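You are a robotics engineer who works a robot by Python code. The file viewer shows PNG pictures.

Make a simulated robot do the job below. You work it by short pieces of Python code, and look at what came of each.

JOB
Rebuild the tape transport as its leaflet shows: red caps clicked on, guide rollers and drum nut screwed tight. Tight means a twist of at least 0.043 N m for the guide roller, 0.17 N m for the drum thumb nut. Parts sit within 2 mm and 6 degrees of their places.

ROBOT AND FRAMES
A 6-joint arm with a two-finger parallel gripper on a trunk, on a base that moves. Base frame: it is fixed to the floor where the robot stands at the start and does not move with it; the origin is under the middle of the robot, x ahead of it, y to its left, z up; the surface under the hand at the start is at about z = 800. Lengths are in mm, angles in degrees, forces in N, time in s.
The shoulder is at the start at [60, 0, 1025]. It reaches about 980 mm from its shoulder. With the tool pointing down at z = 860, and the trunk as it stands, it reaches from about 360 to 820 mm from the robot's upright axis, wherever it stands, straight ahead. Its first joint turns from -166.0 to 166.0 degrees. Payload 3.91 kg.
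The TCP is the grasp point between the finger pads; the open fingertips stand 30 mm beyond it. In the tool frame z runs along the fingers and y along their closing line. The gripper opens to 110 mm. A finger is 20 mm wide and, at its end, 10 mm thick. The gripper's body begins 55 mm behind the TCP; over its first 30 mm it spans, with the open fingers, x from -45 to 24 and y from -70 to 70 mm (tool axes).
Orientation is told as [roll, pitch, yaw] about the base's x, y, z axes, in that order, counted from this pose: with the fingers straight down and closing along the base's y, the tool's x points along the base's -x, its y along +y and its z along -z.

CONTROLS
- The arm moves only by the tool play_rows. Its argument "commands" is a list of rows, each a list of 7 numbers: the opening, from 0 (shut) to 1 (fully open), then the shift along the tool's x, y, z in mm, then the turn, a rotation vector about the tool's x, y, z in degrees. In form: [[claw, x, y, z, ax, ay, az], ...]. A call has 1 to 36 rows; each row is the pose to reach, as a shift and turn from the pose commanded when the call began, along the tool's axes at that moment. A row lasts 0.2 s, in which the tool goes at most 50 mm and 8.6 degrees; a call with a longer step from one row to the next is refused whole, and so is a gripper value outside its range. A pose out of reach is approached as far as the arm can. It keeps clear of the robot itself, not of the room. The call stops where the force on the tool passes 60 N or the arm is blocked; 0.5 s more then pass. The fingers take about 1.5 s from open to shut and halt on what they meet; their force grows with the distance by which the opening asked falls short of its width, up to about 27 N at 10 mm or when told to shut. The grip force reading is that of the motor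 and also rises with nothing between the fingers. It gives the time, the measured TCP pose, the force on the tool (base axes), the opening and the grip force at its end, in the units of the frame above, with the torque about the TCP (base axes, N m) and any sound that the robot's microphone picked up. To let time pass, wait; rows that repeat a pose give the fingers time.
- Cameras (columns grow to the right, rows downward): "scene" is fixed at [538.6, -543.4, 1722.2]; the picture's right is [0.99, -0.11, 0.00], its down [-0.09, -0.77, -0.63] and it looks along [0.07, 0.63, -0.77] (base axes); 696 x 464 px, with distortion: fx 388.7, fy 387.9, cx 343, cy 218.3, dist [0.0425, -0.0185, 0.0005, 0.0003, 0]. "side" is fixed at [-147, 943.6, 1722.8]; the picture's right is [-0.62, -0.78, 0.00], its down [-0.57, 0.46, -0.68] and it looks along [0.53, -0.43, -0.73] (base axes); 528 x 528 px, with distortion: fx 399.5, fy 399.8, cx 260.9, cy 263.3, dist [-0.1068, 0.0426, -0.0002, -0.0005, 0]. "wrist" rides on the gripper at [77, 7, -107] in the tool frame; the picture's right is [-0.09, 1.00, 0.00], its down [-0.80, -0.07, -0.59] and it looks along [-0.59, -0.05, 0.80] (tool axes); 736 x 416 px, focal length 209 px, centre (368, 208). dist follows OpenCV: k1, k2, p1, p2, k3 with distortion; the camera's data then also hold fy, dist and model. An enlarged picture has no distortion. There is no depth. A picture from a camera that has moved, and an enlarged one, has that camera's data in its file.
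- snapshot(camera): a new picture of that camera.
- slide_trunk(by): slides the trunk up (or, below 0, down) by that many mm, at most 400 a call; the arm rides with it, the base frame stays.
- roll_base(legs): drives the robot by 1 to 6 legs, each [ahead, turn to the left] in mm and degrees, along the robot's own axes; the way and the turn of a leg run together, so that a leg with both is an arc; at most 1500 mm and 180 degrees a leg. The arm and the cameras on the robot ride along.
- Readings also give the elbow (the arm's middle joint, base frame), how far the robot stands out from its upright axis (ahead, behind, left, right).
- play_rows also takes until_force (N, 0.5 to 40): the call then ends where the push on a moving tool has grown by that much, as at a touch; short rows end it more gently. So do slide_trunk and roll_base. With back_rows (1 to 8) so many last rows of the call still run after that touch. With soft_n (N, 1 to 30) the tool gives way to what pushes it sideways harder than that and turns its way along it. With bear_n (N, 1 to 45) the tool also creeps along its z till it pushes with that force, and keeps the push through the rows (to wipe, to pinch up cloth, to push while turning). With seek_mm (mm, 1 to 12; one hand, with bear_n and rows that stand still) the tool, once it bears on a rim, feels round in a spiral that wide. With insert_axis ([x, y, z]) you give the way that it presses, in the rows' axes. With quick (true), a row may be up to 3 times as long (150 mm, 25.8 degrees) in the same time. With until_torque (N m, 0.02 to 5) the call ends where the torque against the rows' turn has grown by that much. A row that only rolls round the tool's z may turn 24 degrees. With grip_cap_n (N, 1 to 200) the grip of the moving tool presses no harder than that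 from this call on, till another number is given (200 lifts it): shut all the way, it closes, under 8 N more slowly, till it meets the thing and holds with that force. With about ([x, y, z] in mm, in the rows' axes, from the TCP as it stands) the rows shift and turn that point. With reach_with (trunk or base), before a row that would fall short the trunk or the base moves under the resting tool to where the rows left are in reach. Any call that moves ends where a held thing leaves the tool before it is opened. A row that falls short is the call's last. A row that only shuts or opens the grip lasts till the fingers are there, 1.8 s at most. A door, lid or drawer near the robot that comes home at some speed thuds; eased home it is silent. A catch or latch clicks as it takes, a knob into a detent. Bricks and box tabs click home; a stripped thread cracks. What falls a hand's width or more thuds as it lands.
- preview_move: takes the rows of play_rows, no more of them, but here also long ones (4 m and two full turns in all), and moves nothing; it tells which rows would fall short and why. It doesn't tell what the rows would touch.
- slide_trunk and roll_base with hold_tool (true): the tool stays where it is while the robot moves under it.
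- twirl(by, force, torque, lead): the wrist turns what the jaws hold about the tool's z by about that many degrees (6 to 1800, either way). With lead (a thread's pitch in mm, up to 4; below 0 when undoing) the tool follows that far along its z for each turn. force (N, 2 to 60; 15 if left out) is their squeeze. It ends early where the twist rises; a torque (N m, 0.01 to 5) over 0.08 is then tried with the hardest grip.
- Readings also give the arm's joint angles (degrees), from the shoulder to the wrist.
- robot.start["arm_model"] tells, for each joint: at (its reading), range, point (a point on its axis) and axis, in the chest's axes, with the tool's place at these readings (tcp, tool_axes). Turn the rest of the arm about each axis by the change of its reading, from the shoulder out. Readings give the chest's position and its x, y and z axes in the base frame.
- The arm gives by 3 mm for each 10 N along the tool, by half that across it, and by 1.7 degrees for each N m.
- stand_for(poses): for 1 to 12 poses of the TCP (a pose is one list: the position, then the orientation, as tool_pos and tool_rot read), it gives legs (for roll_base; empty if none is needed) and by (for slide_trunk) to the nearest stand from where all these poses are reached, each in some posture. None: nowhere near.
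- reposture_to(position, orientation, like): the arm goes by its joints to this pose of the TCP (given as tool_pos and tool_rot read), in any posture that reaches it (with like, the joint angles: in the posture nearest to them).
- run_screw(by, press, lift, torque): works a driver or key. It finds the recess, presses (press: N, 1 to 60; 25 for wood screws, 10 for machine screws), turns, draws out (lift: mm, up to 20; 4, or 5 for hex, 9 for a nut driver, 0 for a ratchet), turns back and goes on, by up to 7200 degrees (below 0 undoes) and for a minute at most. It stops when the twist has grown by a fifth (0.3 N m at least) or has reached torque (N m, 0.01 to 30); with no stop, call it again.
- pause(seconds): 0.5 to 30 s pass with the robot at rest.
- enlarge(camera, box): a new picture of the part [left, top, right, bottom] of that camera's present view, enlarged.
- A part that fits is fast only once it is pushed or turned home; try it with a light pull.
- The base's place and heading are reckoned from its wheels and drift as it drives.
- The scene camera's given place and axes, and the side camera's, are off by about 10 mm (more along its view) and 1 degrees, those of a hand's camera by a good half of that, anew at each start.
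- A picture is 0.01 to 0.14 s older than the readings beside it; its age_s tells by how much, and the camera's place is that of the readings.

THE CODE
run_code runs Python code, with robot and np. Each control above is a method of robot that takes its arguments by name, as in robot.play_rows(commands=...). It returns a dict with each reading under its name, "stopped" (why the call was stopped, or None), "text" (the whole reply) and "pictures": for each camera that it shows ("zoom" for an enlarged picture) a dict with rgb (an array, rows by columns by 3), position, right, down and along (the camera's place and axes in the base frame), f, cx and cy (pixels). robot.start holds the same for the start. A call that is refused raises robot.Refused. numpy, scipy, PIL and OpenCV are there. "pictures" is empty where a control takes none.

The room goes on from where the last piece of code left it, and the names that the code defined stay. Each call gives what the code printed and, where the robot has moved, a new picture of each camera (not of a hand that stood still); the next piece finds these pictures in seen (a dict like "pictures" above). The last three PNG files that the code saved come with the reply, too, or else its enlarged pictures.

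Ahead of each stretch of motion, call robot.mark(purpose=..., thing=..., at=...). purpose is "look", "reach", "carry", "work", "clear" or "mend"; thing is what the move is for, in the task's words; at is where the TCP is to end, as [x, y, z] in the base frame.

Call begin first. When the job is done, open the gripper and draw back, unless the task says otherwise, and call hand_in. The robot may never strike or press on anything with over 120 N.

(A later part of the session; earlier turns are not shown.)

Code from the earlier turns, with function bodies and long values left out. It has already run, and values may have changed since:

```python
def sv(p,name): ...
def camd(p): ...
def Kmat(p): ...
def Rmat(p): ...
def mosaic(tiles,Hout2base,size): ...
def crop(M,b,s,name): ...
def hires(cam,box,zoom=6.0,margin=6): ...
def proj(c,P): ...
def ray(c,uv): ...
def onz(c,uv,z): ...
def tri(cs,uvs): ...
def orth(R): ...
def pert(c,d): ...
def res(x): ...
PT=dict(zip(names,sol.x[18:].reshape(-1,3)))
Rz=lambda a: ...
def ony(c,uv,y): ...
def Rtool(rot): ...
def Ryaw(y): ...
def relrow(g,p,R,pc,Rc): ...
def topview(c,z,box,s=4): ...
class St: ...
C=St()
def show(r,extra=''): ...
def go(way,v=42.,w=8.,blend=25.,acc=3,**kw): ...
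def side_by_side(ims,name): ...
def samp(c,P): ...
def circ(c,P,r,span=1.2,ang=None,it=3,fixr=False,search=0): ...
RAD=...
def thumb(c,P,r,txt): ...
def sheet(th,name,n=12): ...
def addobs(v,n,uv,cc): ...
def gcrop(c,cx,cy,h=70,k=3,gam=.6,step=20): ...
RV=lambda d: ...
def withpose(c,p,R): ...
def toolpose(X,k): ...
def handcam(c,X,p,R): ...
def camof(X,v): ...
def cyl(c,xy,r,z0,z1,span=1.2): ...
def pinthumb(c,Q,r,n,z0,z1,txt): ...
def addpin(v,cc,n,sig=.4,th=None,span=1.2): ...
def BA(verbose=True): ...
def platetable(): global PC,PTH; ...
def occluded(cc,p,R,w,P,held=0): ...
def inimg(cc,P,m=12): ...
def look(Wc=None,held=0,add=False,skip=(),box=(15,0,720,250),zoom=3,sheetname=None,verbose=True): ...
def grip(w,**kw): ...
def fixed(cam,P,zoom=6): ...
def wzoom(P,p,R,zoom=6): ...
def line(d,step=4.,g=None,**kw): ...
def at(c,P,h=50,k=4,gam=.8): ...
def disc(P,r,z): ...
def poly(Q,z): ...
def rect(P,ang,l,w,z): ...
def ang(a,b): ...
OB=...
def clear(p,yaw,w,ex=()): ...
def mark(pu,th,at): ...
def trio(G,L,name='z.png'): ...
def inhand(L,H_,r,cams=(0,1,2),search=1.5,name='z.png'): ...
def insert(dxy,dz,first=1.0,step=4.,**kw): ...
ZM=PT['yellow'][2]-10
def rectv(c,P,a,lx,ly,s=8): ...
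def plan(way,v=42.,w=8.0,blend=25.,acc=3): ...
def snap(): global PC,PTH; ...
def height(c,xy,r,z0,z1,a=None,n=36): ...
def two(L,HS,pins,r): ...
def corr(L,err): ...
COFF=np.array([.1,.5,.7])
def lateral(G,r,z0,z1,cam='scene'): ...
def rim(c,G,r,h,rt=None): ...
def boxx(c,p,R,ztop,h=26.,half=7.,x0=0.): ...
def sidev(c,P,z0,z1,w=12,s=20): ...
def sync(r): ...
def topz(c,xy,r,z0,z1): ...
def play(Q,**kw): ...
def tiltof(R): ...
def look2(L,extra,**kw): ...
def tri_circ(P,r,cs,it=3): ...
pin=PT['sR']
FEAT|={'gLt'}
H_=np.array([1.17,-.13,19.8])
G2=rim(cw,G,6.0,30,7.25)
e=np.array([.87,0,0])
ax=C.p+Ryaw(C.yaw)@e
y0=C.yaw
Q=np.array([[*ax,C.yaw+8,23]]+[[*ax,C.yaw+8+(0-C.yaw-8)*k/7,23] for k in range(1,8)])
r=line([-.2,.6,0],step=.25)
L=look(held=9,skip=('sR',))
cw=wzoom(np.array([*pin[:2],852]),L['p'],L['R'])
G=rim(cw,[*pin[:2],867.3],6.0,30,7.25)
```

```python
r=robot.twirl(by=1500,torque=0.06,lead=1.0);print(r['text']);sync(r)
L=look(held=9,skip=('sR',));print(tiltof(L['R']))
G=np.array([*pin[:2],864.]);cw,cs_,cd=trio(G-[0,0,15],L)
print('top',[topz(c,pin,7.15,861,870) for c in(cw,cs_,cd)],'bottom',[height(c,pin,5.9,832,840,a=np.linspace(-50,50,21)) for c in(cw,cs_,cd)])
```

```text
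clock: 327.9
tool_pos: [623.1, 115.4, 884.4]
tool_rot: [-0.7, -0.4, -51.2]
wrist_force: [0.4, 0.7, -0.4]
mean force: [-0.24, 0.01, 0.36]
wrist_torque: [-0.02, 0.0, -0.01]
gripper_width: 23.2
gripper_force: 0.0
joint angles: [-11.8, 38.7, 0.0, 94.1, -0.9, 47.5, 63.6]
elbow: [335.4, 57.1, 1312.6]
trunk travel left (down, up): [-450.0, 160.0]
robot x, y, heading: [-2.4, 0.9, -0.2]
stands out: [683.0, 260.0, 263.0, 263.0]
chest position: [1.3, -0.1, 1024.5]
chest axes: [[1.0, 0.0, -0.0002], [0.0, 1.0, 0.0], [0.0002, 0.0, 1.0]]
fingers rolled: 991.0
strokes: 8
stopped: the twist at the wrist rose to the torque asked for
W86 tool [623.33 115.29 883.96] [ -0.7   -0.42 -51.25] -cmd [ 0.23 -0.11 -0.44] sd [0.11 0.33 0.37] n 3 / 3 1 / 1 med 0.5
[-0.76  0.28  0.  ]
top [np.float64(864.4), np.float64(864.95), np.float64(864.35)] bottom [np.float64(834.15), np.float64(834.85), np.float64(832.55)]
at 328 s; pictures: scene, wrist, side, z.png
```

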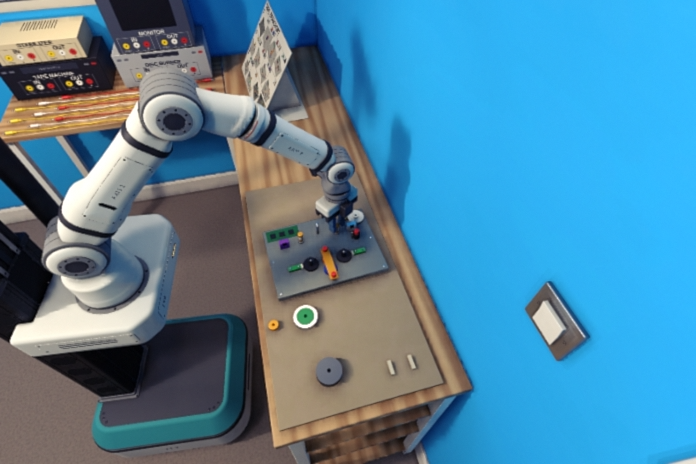

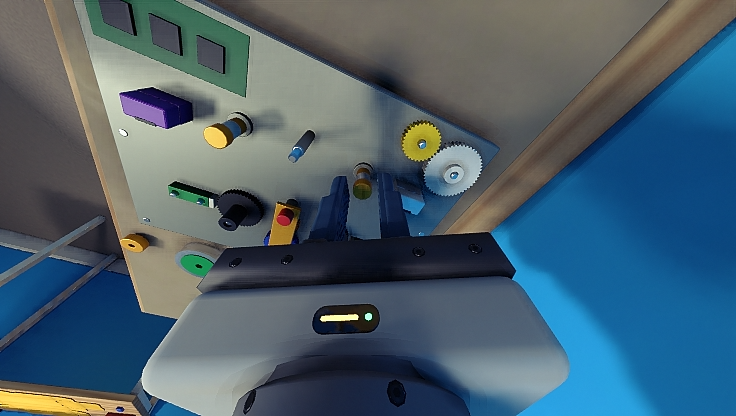

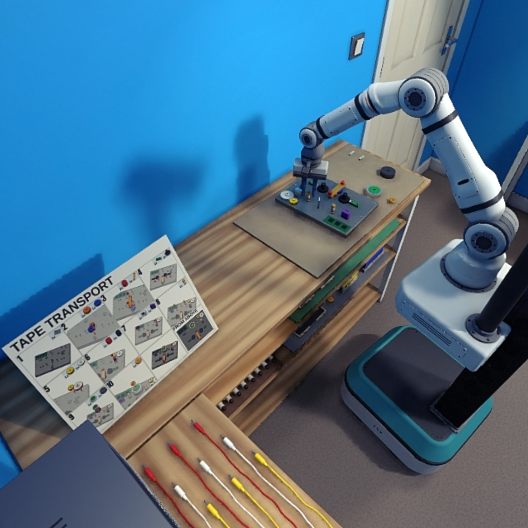

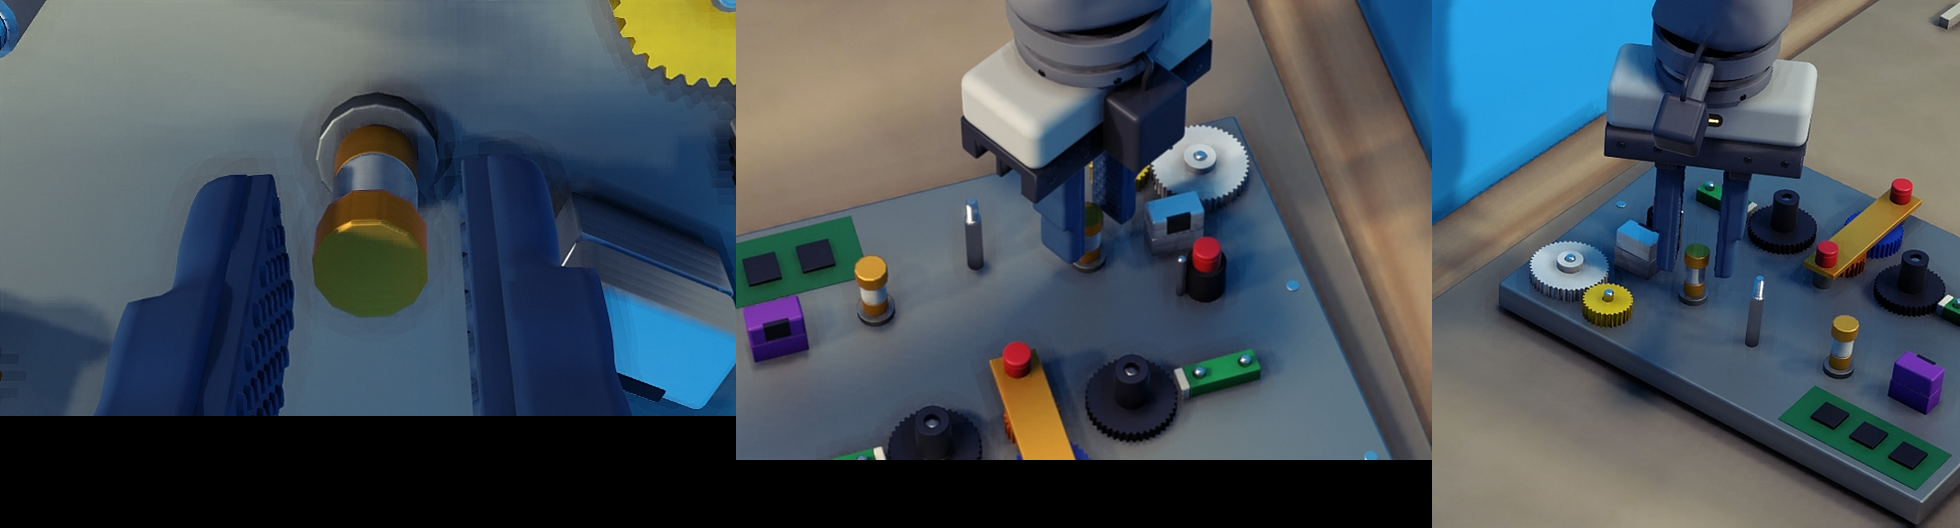

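```python
import inspect
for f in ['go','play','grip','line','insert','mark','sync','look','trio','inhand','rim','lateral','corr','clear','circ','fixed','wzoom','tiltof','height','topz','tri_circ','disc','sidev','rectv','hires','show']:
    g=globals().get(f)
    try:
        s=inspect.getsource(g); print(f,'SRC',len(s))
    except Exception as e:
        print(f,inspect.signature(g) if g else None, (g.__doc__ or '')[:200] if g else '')
print(C.p,C.yaw,C.g,C.tilt,L['p'],tiltof(L['R']))
print(RAD)
print(COFF)
```

```text
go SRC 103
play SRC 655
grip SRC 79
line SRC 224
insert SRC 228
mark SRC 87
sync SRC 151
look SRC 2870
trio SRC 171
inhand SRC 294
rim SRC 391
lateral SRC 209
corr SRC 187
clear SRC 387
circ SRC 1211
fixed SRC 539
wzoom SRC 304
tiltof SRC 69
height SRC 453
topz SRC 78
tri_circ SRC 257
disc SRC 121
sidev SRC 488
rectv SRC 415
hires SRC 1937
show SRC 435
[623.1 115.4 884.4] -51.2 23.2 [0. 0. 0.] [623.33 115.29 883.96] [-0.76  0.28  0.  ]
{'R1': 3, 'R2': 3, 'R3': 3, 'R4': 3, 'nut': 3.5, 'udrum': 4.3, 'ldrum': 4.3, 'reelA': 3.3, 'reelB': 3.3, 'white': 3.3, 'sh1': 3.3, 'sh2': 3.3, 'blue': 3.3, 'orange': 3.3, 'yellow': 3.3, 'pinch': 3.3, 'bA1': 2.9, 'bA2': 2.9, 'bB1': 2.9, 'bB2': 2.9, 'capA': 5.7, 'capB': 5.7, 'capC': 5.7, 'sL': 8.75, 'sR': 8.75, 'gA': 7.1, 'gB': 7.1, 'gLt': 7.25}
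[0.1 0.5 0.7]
at 328 s; pictures: none, as the robot has not moved
```

```python
from PIL import Image
a=robot.snapshot(camera='scene')['pictures']['scene']['rgb']
b=robot.snapshot(camera='side')['pictures']['side']['rgb']
w=robot.snapshot(camera='wrist')['pictures']['wrist']['rgb']
Image.fromarray(a).resize((1392,928),Image.LANCZOS).save('a.png')
Image.fromarray(w).save('w.png')
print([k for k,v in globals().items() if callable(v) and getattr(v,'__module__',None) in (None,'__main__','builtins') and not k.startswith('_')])
```

```text
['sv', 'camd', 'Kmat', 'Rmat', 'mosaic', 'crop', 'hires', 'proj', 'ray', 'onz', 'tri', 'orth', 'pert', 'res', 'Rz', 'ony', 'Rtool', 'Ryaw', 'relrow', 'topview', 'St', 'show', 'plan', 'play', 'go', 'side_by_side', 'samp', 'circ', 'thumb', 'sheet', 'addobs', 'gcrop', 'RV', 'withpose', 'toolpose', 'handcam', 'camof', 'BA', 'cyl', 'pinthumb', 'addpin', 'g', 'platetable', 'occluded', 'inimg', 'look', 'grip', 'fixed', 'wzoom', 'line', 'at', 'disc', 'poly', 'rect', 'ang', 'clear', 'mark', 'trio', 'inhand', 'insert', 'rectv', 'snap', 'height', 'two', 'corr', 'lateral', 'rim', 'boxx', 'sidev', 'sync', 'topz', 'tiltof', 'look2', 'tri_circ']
at 328 s; pictures: a.png, w.png
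```

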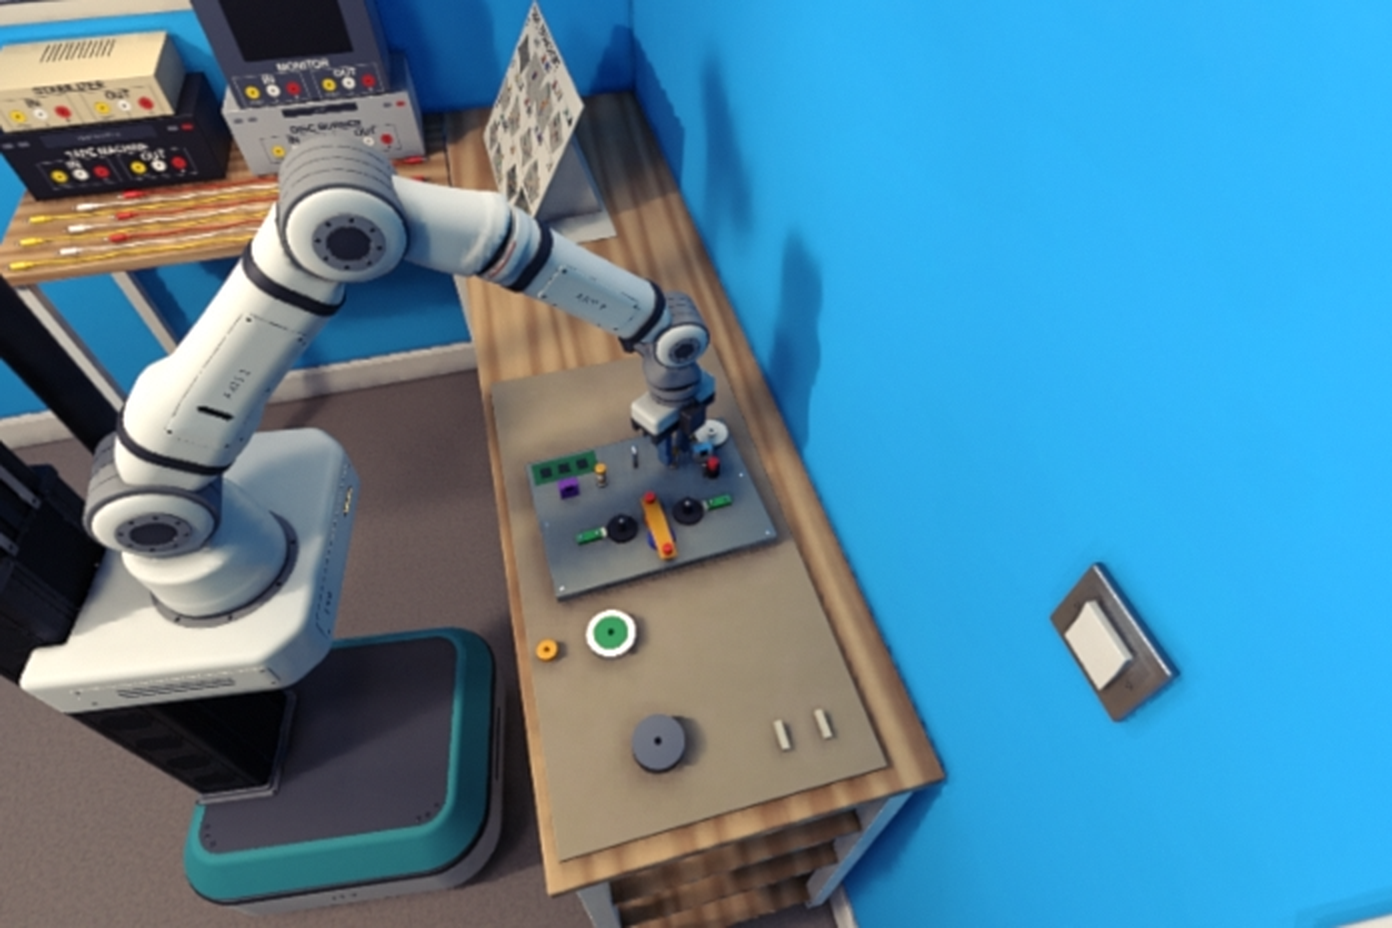

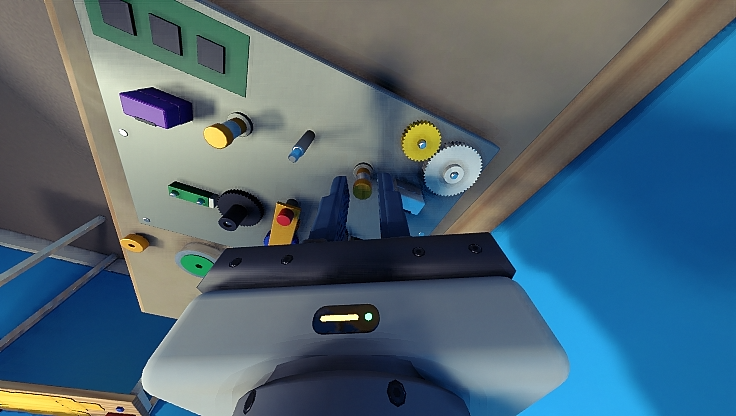

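```python
FEAT-={'sR'};OB['gR']=disc(PT['sR'],7.5,864.5);PT['gRt']=np.array([622.5,115.17,864.45]);RAD['gRt']=7.25;FEAT.add('gRt')
cs=[fixed('scene',PT['ldrum']),fixed('scene',PT['udrum']),fixed('scene',PT['p_drum']-[0,0,25])]
side_by_side([c['rgb'] for c in cs],'a.png')
cs2=[fixed('side',PT['ldrum']),fixed('side',PT['udrum']),fixed('side',PT['p_drum']-[0,0,25])]
side_by_side([c['rgb'] for c in cs2],'b.png')
cw=wzoom(PT['p_drum']-[0,0,25],L['p'],L['R'])
Image.fromarray(cw['rgb']).save('c.png')
for yaw in (-20,-10,0,11,20,30,40):
    print(yaw,clear([569.1,118.15,863.5],yaw,70,ex=('p_drum','plate')),clear([563.6,-264,841.5],yaw,76,ex=('ldrum',)),clear([518.8,-127.5,841.5],yaw,76,ex=('udrum',)))
```

```text
-20 [(19.2, 'p_gL'), (20.5, 'gL'), (22.2, 'strip')] [(71.9, 'udrum'), (113.0, 'blk1'), (138.4, 'nut')] [(12.4, 'plate'), (47.1, 'nut'), (55.4, 'strip')]
-10 [(18.2, 'cap1'), (18.4, 'p_b1'), (20.0, 'strip')] [(67.4, 'udrum'), (120.7, 'blk1'), (130.8, 'nut')] [(9.8, 'plate'), (53.9, 'nut'), (60.1, 'strip')]
0 [(15.8, 'cap1'), (16.0, 'p_b1'), (19.5, 'strip')] [(64.8, 'udrum'), (124.1, 'nut'), (127.5, 'blk1')] [(9.9, 'plate'), (59.4, 'ldrum'), (60.7, 'nut')]
11 [(16.7, 'cap1'), (16.9, 'p_b1'), (20.6, 'strip')] [(64.5, 'udrum'), (118.4, 'nut'), (121.5, 'blk1')] [(9.7, 'plate'), (58.8, 'ldrum'), (64.2, 'nut')]
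20 [(15.9, 'cap1'), (16.1, 'p_b1'), (19.6, 'strip')] [(65.3, 'udrum'), (114.0, 'blk1'), (115.3, 'nut')] [(9.6, 'plate'), (58.0, 'nut'), (59.5, 'ldrum')]
30 [(17.4, 'cap1'), (17.6, 'p_b1'), (19.8, 'strip')] [(64.4, 'udrum'), (106.4, 'blk1'), (113.7, 'nut')] [(10.3, 'plate'), (51.2, 'nut'), (58.7, 'ldrum')]
40 [(20.8, 'p_gR'), (21.5, 'gR'), (21.6, 'strip')] [(65.5, 'udrum'), (99.7, 'blk1'), (114.2, 'nut')] [(11.7, 'plate'), (44.4, 'nut'), (60.5, 'ldrum')]
at 328 s; pictures: b.png, c.png
```

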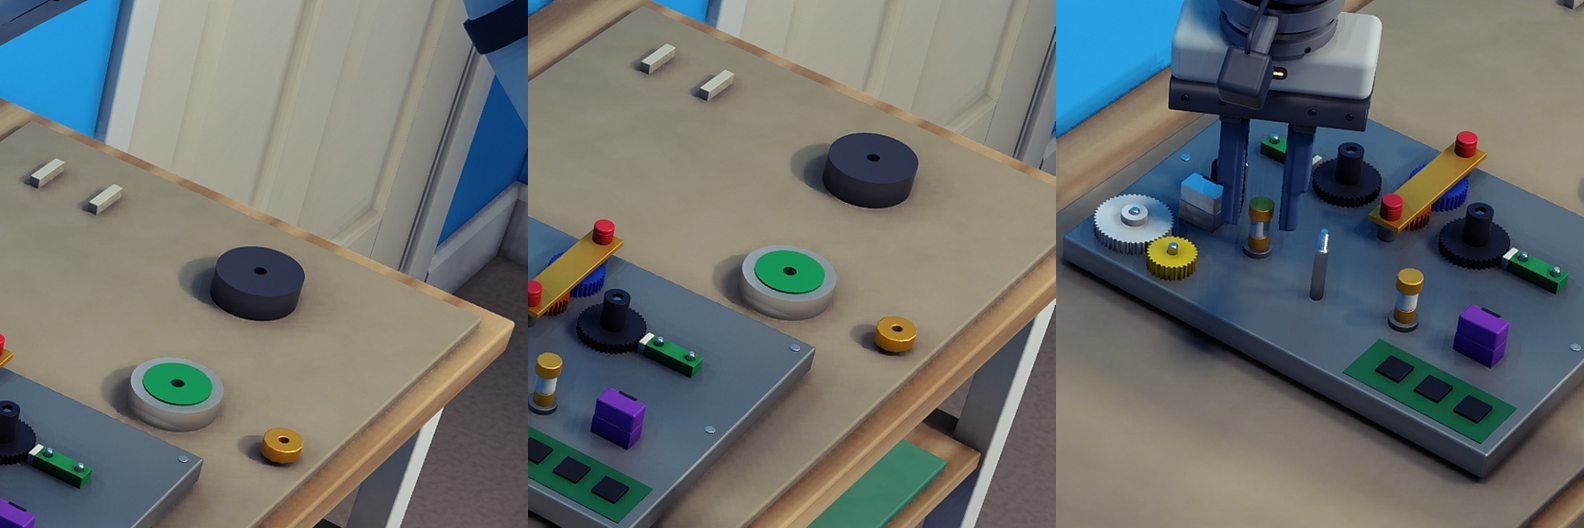

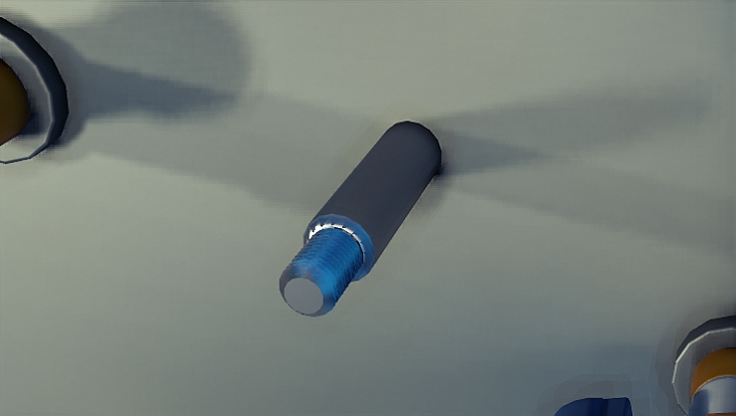

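```python
L=look(sheetname=None)
th=[]
def lm(name,P,r,wrist=True):
    P=np.array(P,float);cs=([wzoom(P,L['p'],L['R'])] if wrist else [])+[fixed('scene',P),fixed('side',P)]
    Q,inf=tri_circ(P,r,cs);print(name,Q,'d',(Q-P).round(2),inf)
    for c in cs:
        o=circ(c,Q,r);th.append(thumb(c,o[0],o[1],name));print('    ',(o[0]-Q).round(2))
    return Q,cs
q1,cs1=lm('c1',[*PT['p_b1'][:2],857],5.7)
q2,cs2=lm('c2',[*PT['p_b2'][:2],857],5.7,False)
q3,cs3=lm('hL',[*PT['p_rL'][:2],858.8],3.3)
q4,cs4=lm('hR',[*PT['p_rR'][:2],858.8],3.3,False)
q5,cs5=lm('gLt',PT['gLt'],7.25)
q6,cs6=lm('gRt',PT['gRt'],7.25)
q7,cs7=lm('pd',[*PT['p_drum'][:2],878],2.0)
sheet(th,'a.png')
```

```text
W87 tool [623.28 115.07 883.81] [ -0.7   -0.42 -51.28] -cmd [ 0.18 -0.33 -0.59] sd [0.09 0.21 0.29] n 4 / 4 1 / 1 med 0.37
c1 [583.04  45.57 857.27] d [-0.12  0.12  0.27] [(np.float64(6.15), np.float64(0.88)), (np.float64(6.38), np.float64(0.88)), (np.float64(6.13), np.float64(0.68))]
     [ 0.06 -0.13  0.  ]
     [-0.08 -0.03  0.  ]
     [-0.02  0.11  0.  ]
c2 [598.89 -35.05 856.98] d [ 0.15  0.06 -0.02] [(np.float64(6.32), np.float64(0.85)), (np.float64(6.32), np.float64(0.74))]
     [0.01 0.01 0.  ]
     [-0.02 -0.    0.  ]
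hL [542.5   13.21 858.43] d [-0.02  0.07 -0.37] [(np.float64(3.47), np.float64(0.61)), (np.float64(3.43), np.float64(0.82)), (np.float64(3.44), np.float64(0.6))]
     [-0.06 -0.06  0.  ]
     [0.07 0.01 0.  ]
     [-0.12 -0.03  0.  ]
hR [633.13  30.33 858.53] d [ 0.21 -0.28 -0.27] [(np.float64(3.35), np.float64(0.81)), (np.float64(3.21), np.float64(0.58))]
     [-0.01  0.    0.  ]
     [ 0.02 -0.01  0.  ]
gLt [520.29  95.36 864.43] d [-0.09 -0.1  -0.02] [(np.float64(7.2), np.float64(0.81)), (np.float64(7.22), np.float64(0.96)), (np.float64(7.45), np.float64(0.86))]
     [ 0.05 -0.09  0.  ]
     [-0.07  0.06  0.  ]
     [-0.05  0.11  0.  ]
gRt [622.84 115.26 864.22] d [ 0.34  0.09 -0.23] [(np.float64(7.34), np.float64(0.85)), (np.float64(7.02), np.float64(0.71)), (np.float64(7.45), np.float64(0.72))]
     [-0.19 -0.12  0.  ]
     [0.29 0.23 0.  ]
     [-0.26  0.11  0.  ]
pd [569.43 117.83 878.  ] d [ 0.32 -0.34  0.  ] [(np.float64(2.1), np.float64(0.79)), (np.float64(2.51), np.float64(0.67)), (np.float64(2.01), np.float64(0.89))]
     [-0.32  0.02  0.  ]
     [ 0.08 -0.22  0.  ]
     [0.32 0.   0.  ]
at 328 s; pictures: a.png
```

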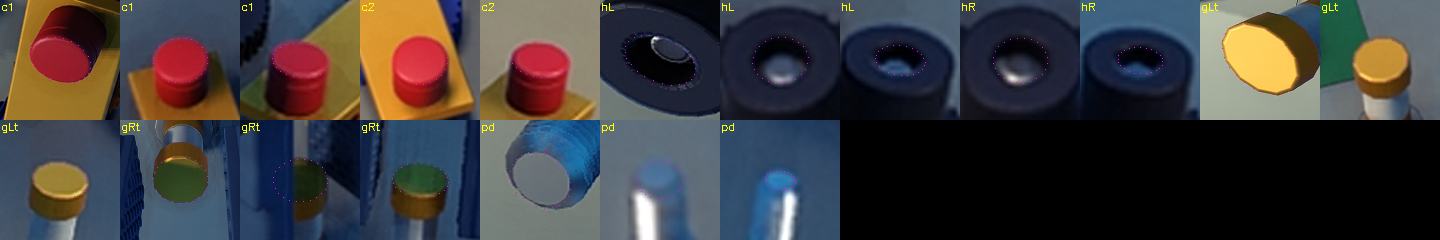

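```python
PT['k1']=np.array([583.1,45.52,857.2]);RAD['k1']=6.15
PT['k2']=np.array([598.8,-35.08,857.05]);RAD['k2']=6.2
PT['hL']=np.array([542.5,13.2,858.45]);RAD['hL']=3.4
PT['hR']=np.array([633.05,30.45,858.5]);RAD['hR']=3.35
FEAT|={'k1','k2','hL','hR'}
C.tilt=np.array([-.7,.25,0.]);C.p=L['p']-[0,.3,.5];C.yaw=-51.25
P=PT['ldrum'];T=np.array([P[0],P[1],ZM+34])-COFF
mark('clear','right guide roller',[C.p[0],C.p[1],930])
mark('reach','lower drum',T)
r=go([(C.p[0],C.p[1],935,C.yaw,C.g),(T[0],T[1],915,5,80),(T[0],T[1],T[2],5,80)],blend=28)
L=look(sheetname='a.png')
cs=trio(PT['ldrum'],L)
for c in cs:
    o=circ(c,PT['ldrum'],4.3,search=1.2);o2=circ(c,PT['ldrum'],30,search=1.2);print(o,o2,L['R'].T@(o[0]-L['p']))
```

```text
t 331.6 pos [565.2, -264.8, 842.1] rot [0.2, 0.2, 5.2] cmd [ 563.5  -264.55  841.72] 5.0 F [-0.2, -0.1, 0.5] T [0.02, -0.03, 0.0] w 79.9 0.0 stop: None
W88 tool [ 565.12 -264.95  842.74] [0.22 0.19 5.22] -cmd [ 1.63 -0.4   1.02] sd [0.16 0.08 0.24] n 2 / 2 0 / 0 med 0.07
(array([ 563.57, -264.01,  828.65]), np.float64(4.372918514893621), np.float64(0.018448681018769286), np.float64(1.0)) (array([ 563.53, -264.01,  828.65]), np.float64(29.43636481178694), np.float64(0.019253163202065104), np.float64(0.9444444444444444)) [ 1.42  1.02 14.09]
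(array([ 562.58, -266.37,  828.65]), np.float64(4.319349658608844), np.float64(0.30876937635690294), np.float64(0.3472222222222222)) (array([ 564.67, -264.41,  828.65]), np.float64(30.49961949112483), np.float64(0.1533363177362635), np.float64(0.5972222222222222)) [ 2.61 -1.24 14.09]
(array([ 563.85, -264.12,  828.65]), np.float64(4.14660951278679), np.float64(0.07110281231089587), np.float64(0.8611111111111112)) (array([ 563.9 , -263.95,  828.65]), np.float64(29.572654797095566), np.float64(0.07857495221214074), np.float64(0.75)) [ 1.15  0.88 14.09]
at 332 s; pictures: scene, wrist, side, a.png, z.png
```

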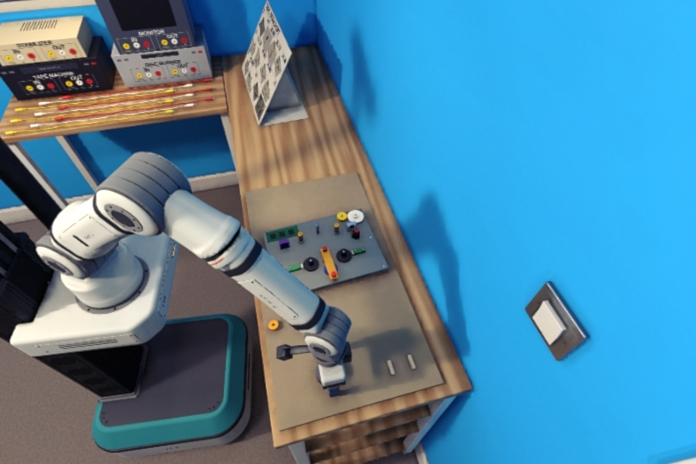

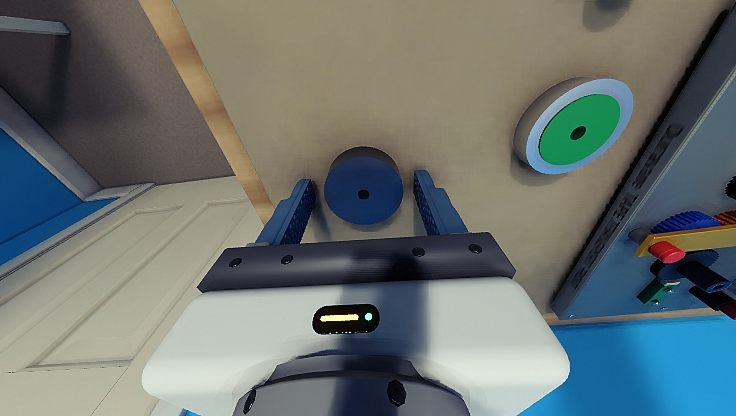

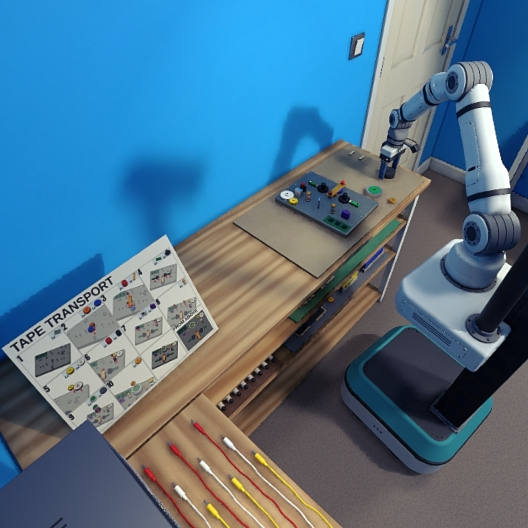

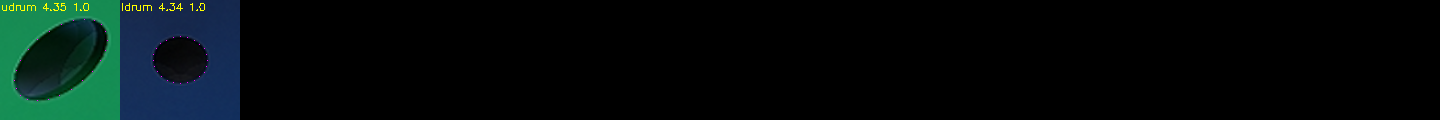

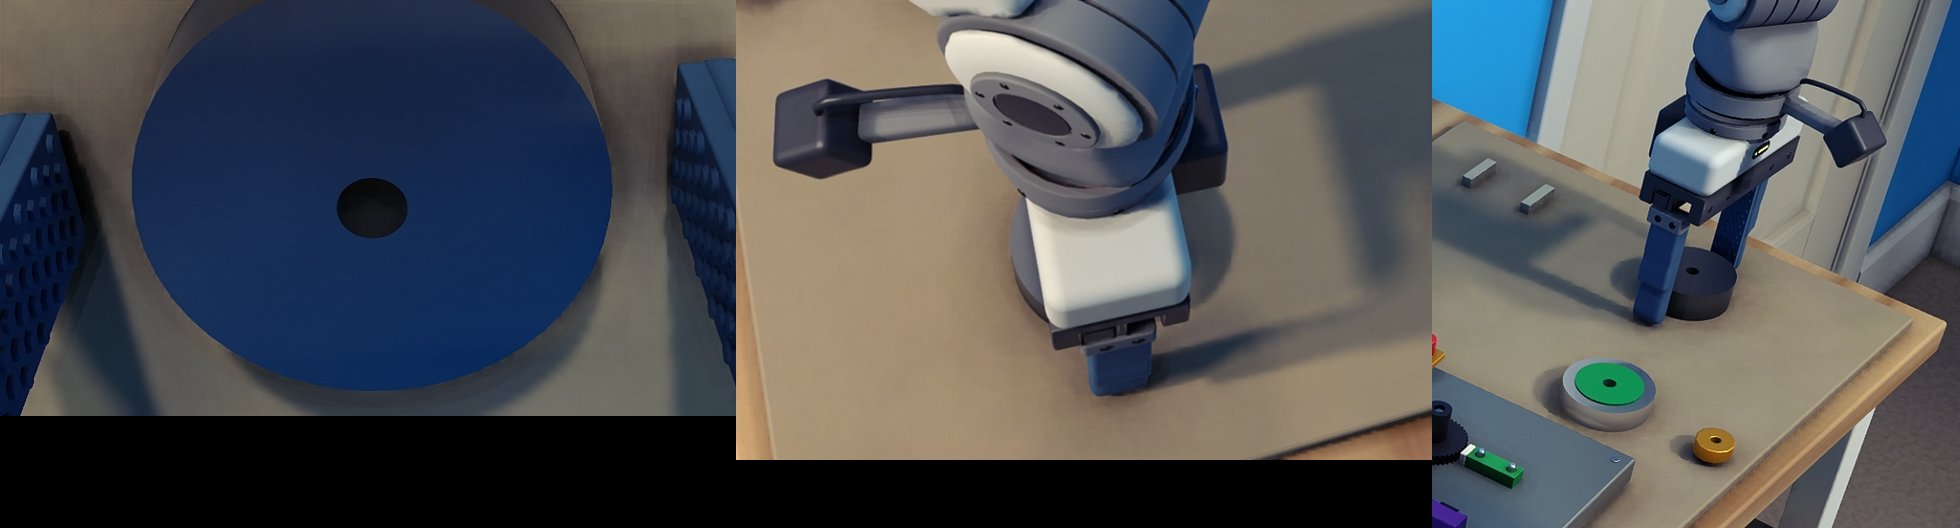

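```python
FEAT-={'ldrum'};OB.pop('ldrum',None)
r=grip(48)
L=look(held=30)
G=PT['ldrum'].copy()
cw=wzoom(G,L['p'],L['R'])
o=circ(cw,G,4.35,search=2.1);o2=circ(cw,o[0],29.45);print(o,o2)
H_=L['R'].T@((o[0]+o2[0])/2-L['p']);print('H',H_)
cd=fixed('side',G);o3=circ(cd,o[0],4.3);o4=circ(cd,o[0],29.45);print(o3,o4)
side_by_side([cw['rgb'],cd['rgb']],'z.png')
```

```text
t 332.6 pos [564.9, -265.2, 843.6] rot [0.2, 0.2, 5.2] cmd [ 563.5  -264.55  841.72] 5.0 F [-0.5, 0.7, -0.2] T [-0.01, -0.03, 0.0] w 58.6 26.9 stop: None
   > mean force: [0.08, 0.15, 0.27]
W89 tool [ 565.3  -264.48  842.73] [0.21 0.17 5.19] -cmd [1.81 0.08 1.01] sd [0.3  0.57 0.59] n 1 / 1 0 / 0 med 0.01
(array([ 563.46, -264.43,  828.65]), np.float64(4.35938265383211), np.float64(0.01289165862866766), np.float64(1.0)) (array([ 563.44, -264.43,  828.65]), np.float64(29.352865833867767), np.float64(0.023742587380203635), np.float64(0.8194444444444444))
H [ 1.8   0.16 14.08]
(array([ 563.89, -264.99,  828.65]), np.float64(4.143719955628462), np.float64(0.12209134412007726), np.float64(0.6805555555555556)) (array([ 564.23, -264.7 ,  828.65]), np.float64(29.76598817257631), np.float64(0.11290616699079918), np.float64(0.7361111111111112))
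at 333 s; pictures: scene, wrist, side, z.png
```

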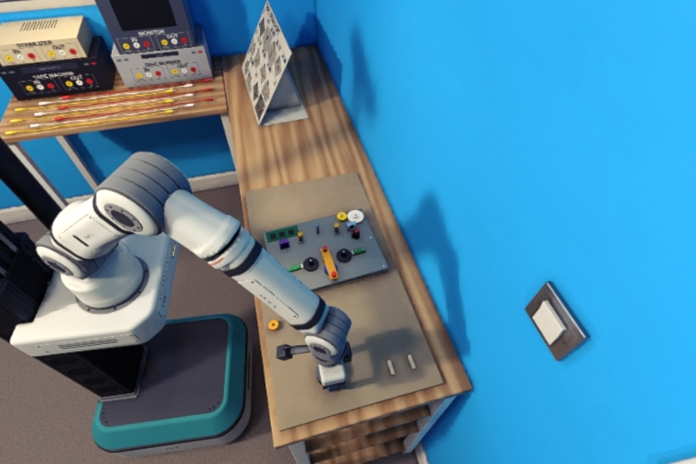

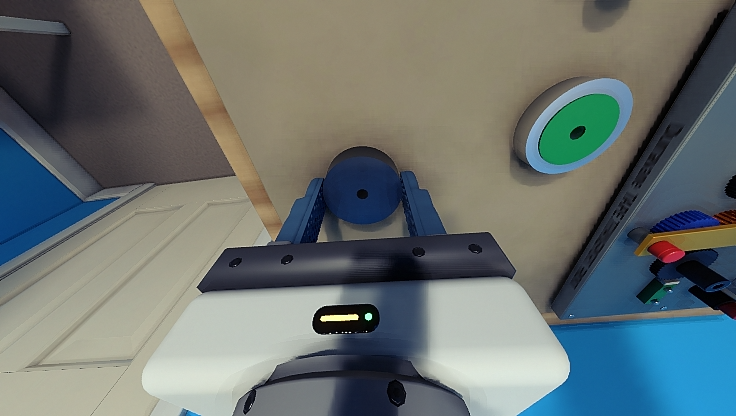

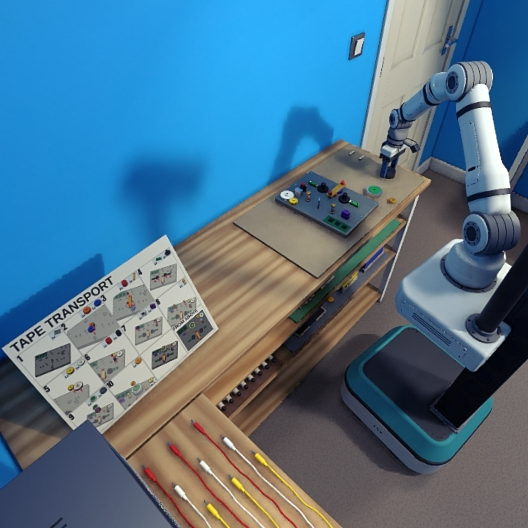

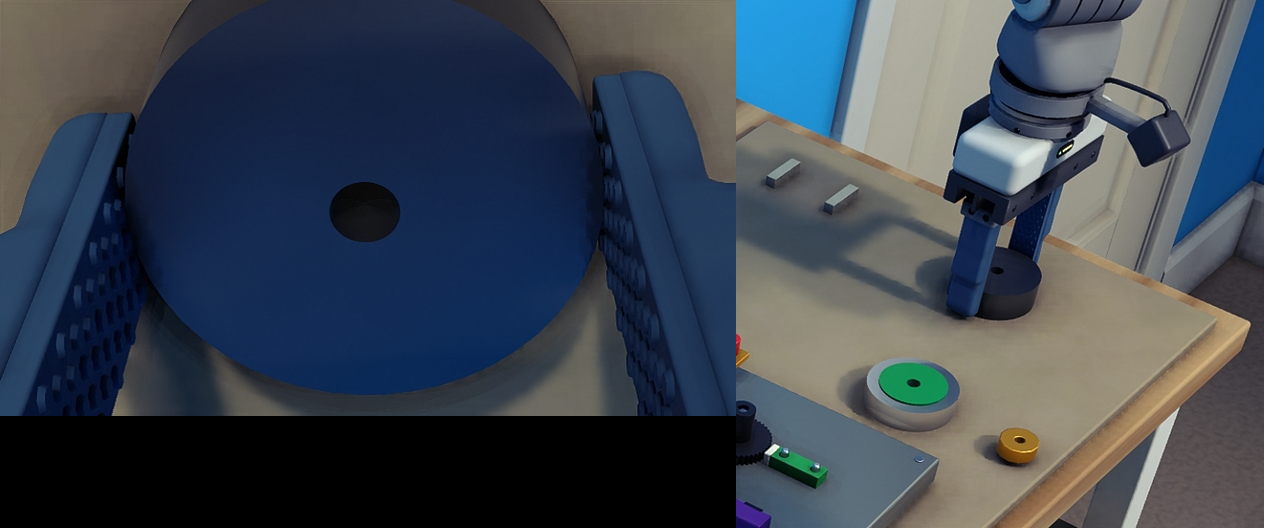

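```python
PD=np.array([569.12,118.12,878.])
T=PD+[0,0,2.6+20.2]-Ryaw(5)@H_-[.8,0,.9]
print(T)
mark('carry','lower drum',[T[0],T[1],864])
r=go([(C.p[0],C.p[1],930,5,C.g),(T[0],T[1],930,5,C.g),(*T,5,C.g)],blend=28)
L=look(held=30,sheetname='a.png')
G=L['p']+L['R']@H_
cw,cs_,cd=trio(G,L)
o=circ(cw,G,4.35,search=1.2);o2=circ(cw,o[0],29.4);print(o,o2,L['R'].T@(o[0]-L['p']))
print('err',o[0]-PD)
for c in (cs_,cd): print(circ(c,G,4.3),circ(c,G,29.45))
```

```text
[570.13 118.12 913.98]
 t 336.2 pos [571.4, 119.4, 914.6] rot [0.2, 0.3, 5.2] cmd [570.13 118.12 913.98] 5.0 F [-0.3, 0.2, -1.0] T [0.04, 0.01, -0.01] w 58.5 27.5 stop: None
W90 tool [571.14 118.94 915.36] [0.29 0.37 5.16] -cmd [1.01 0.82 1.38] sd [0.15 0.09 0.36] n 6 / 6 0 / 0 med 0.62
(array([569.29, 118.99, 901.3 ]), np.float64(4.35470295422972), np.float64(0.01638061163956938), np.float64(1.0)) (array([569.19, 119.01, 901.3 ]), np.float64(29.33727784015395), np.float64(0.025899216981925394), np.float64(0.8888888888888888)) [ 1.75  0.15 14.08]
err [ 0.17  0.87 23.3 ]
(array([570.15, 118.21, 901.3 ]), np.float64(4.7222278216423295), np.float64(0.1533179209695535), np.float64(0.6111111111111112)) (array([569.46, 118.21, 901.3 ]), np.float64(29.343923353246534), np.float64(0.08354293286107664), np.float64(0.7916666666666666))
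(array([568.96, 119.76, 901.3 ]), np.float64(4.2019762844185005), np.float64(0.06048208588675133), np.float64(0.8888888888888888)) (array([569.1 , 119.85, 901.3 ]), np.float64(29.582629236547827), np.float64(0.07762548571942657), np.float64(0.8333333333333334))
at 336 s; pictures: scene, wrist, side, a.png, z.png
```

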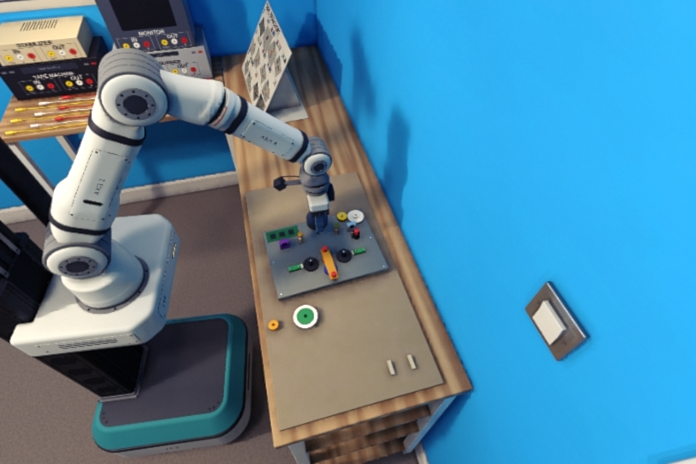

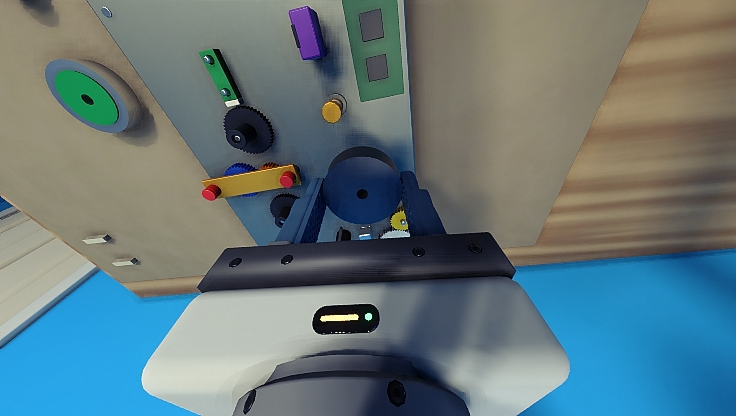

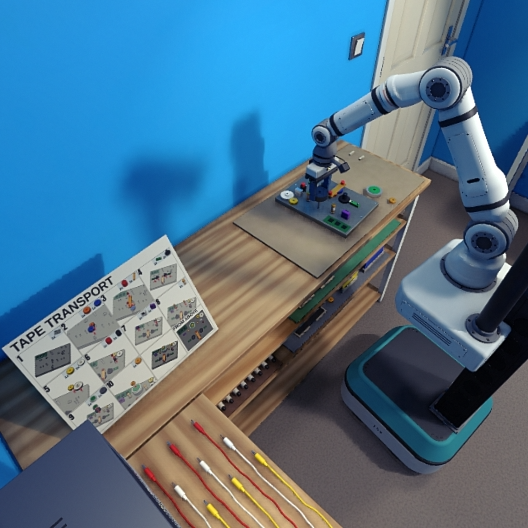

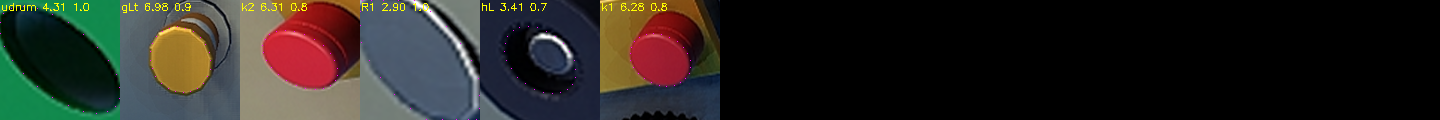

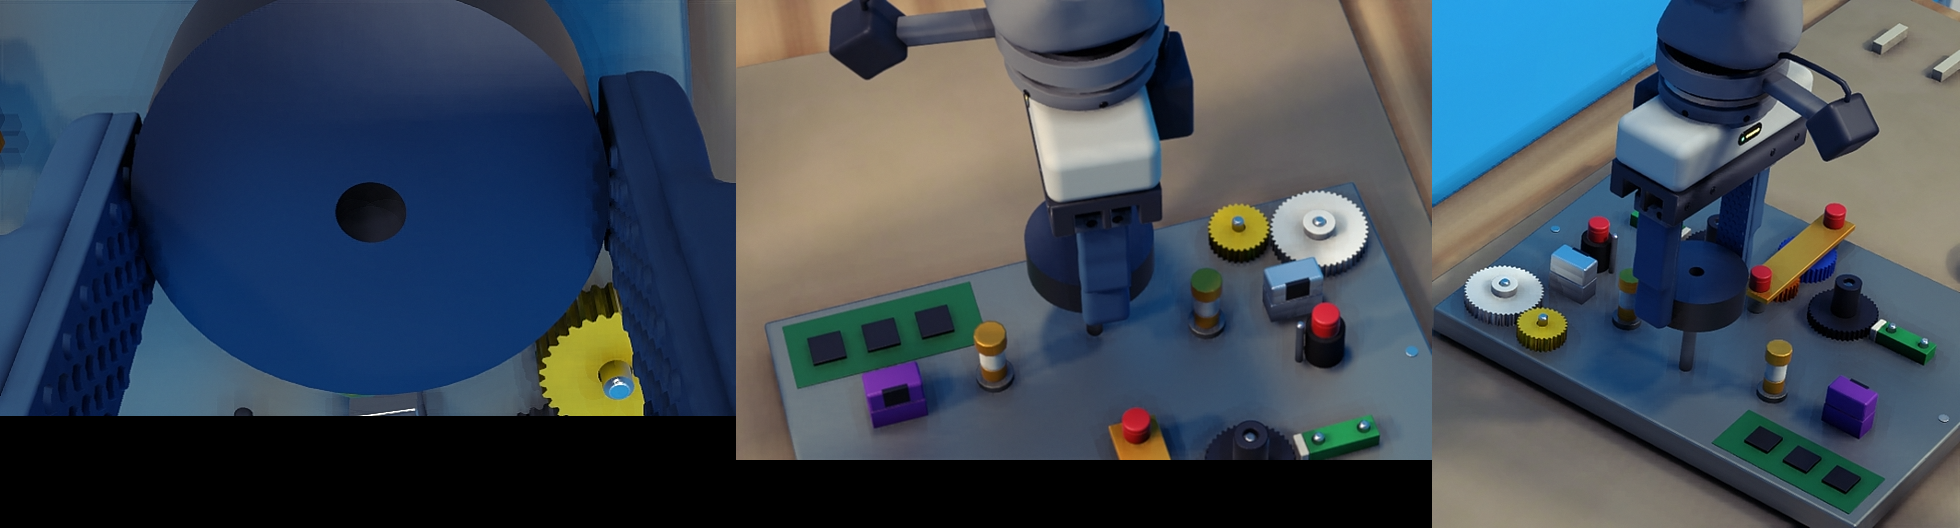

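```python
Q,inf=tri_circ(G,29.4,[cw,cs_,cd]);print(Q,inf)
err=np.array([.45,.85])
d=-(err+.45*(np.array([.8,.3])-(L['p']-C.p)[:2]));print(d)
r=insert(d,13.2,first=1,step=4,until_force=6)
L=look(held=30)
G=L['p']+L['R']@H_
cw,cs_,cd=trio(G,L)
o=circ(cw,G,4.35,search=1.2);o2=circ(cw,o[0],29.4);print(o,o2,L['R'].T@(o[0]-L['p']))
print('err',o[0]-PD)
for c in (cs_,cd): print(circ(c,G,29.45))
print(tri_circ(G,29.4,[cw,cs_,cd]))
im=cw['rgb'].astype(float);u=proj(cw,o[0])[0].astype(int)
cr=np.clip((im[u[1]-50:u[1]+50,u[0]-60:u[0]+60]/255)**.5*300,0,255).astype('uint8')
Image.fromarray(cr).resize((840,700),Image.LANCZOS).save('a.png')
```

```text
[569.64 119.   900.49] [(np.float64(29.52), np.float64(0.9)), (np.float64(29.37), np.float64(0.82)), (np.float64(29.58), np.float64(0.88))]
[-0.36 -0.62]
 t 337.6 pos [571.7, 117.9, 902.1] rot [0.2, 0.2, 5.2] cmd [569.77 117.5  900.78] 5.0 F [0.0, -0.4, -2.0] T [0.01, 0.02, -0.01] w 58.5 27.5 stop: None
W91 tool [570.04 118.4  902.51] [0.27 0.31 5.17] -cmd [0.27 0.9  1.73] sd [0.14 0.09 0.34] n 6 / 6 0 / 0 med 0.58
(array([568.21, 118.45, 888.44]), np.float64(4.357952490178205), np.float64(0.017121397004078505), np.float64(1.0)) (array([568.14, 118.46, 888.44]), np.float64(29.33183473050543), np.float64(0.022253149498858947), np.float64(0.8888888888888888)) [ 1.74  0.15 14.08]
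err [-0.91  0.33 10.44]
(array([568.62, 117.75, 888.44]), np.float64(29.4200048420796), np.float64(0.0669690519065134), np.float64(0.8472222222222222))
(array([567.78, 119.32, 888.44]), np.float64(29.57261976241951), np.float64(0.08804836783286318), np.float64(0.75))
(array([568.62, 118.42, 887.56]), [(np.float64(29.53), np.float64(0.89)), (np.float64(29.46), np.float64(0.85)), (np.float64(29.59), np.float64(0.83))])
at 338 s; pictures: scene, wrist, side, z.png, a.png
```

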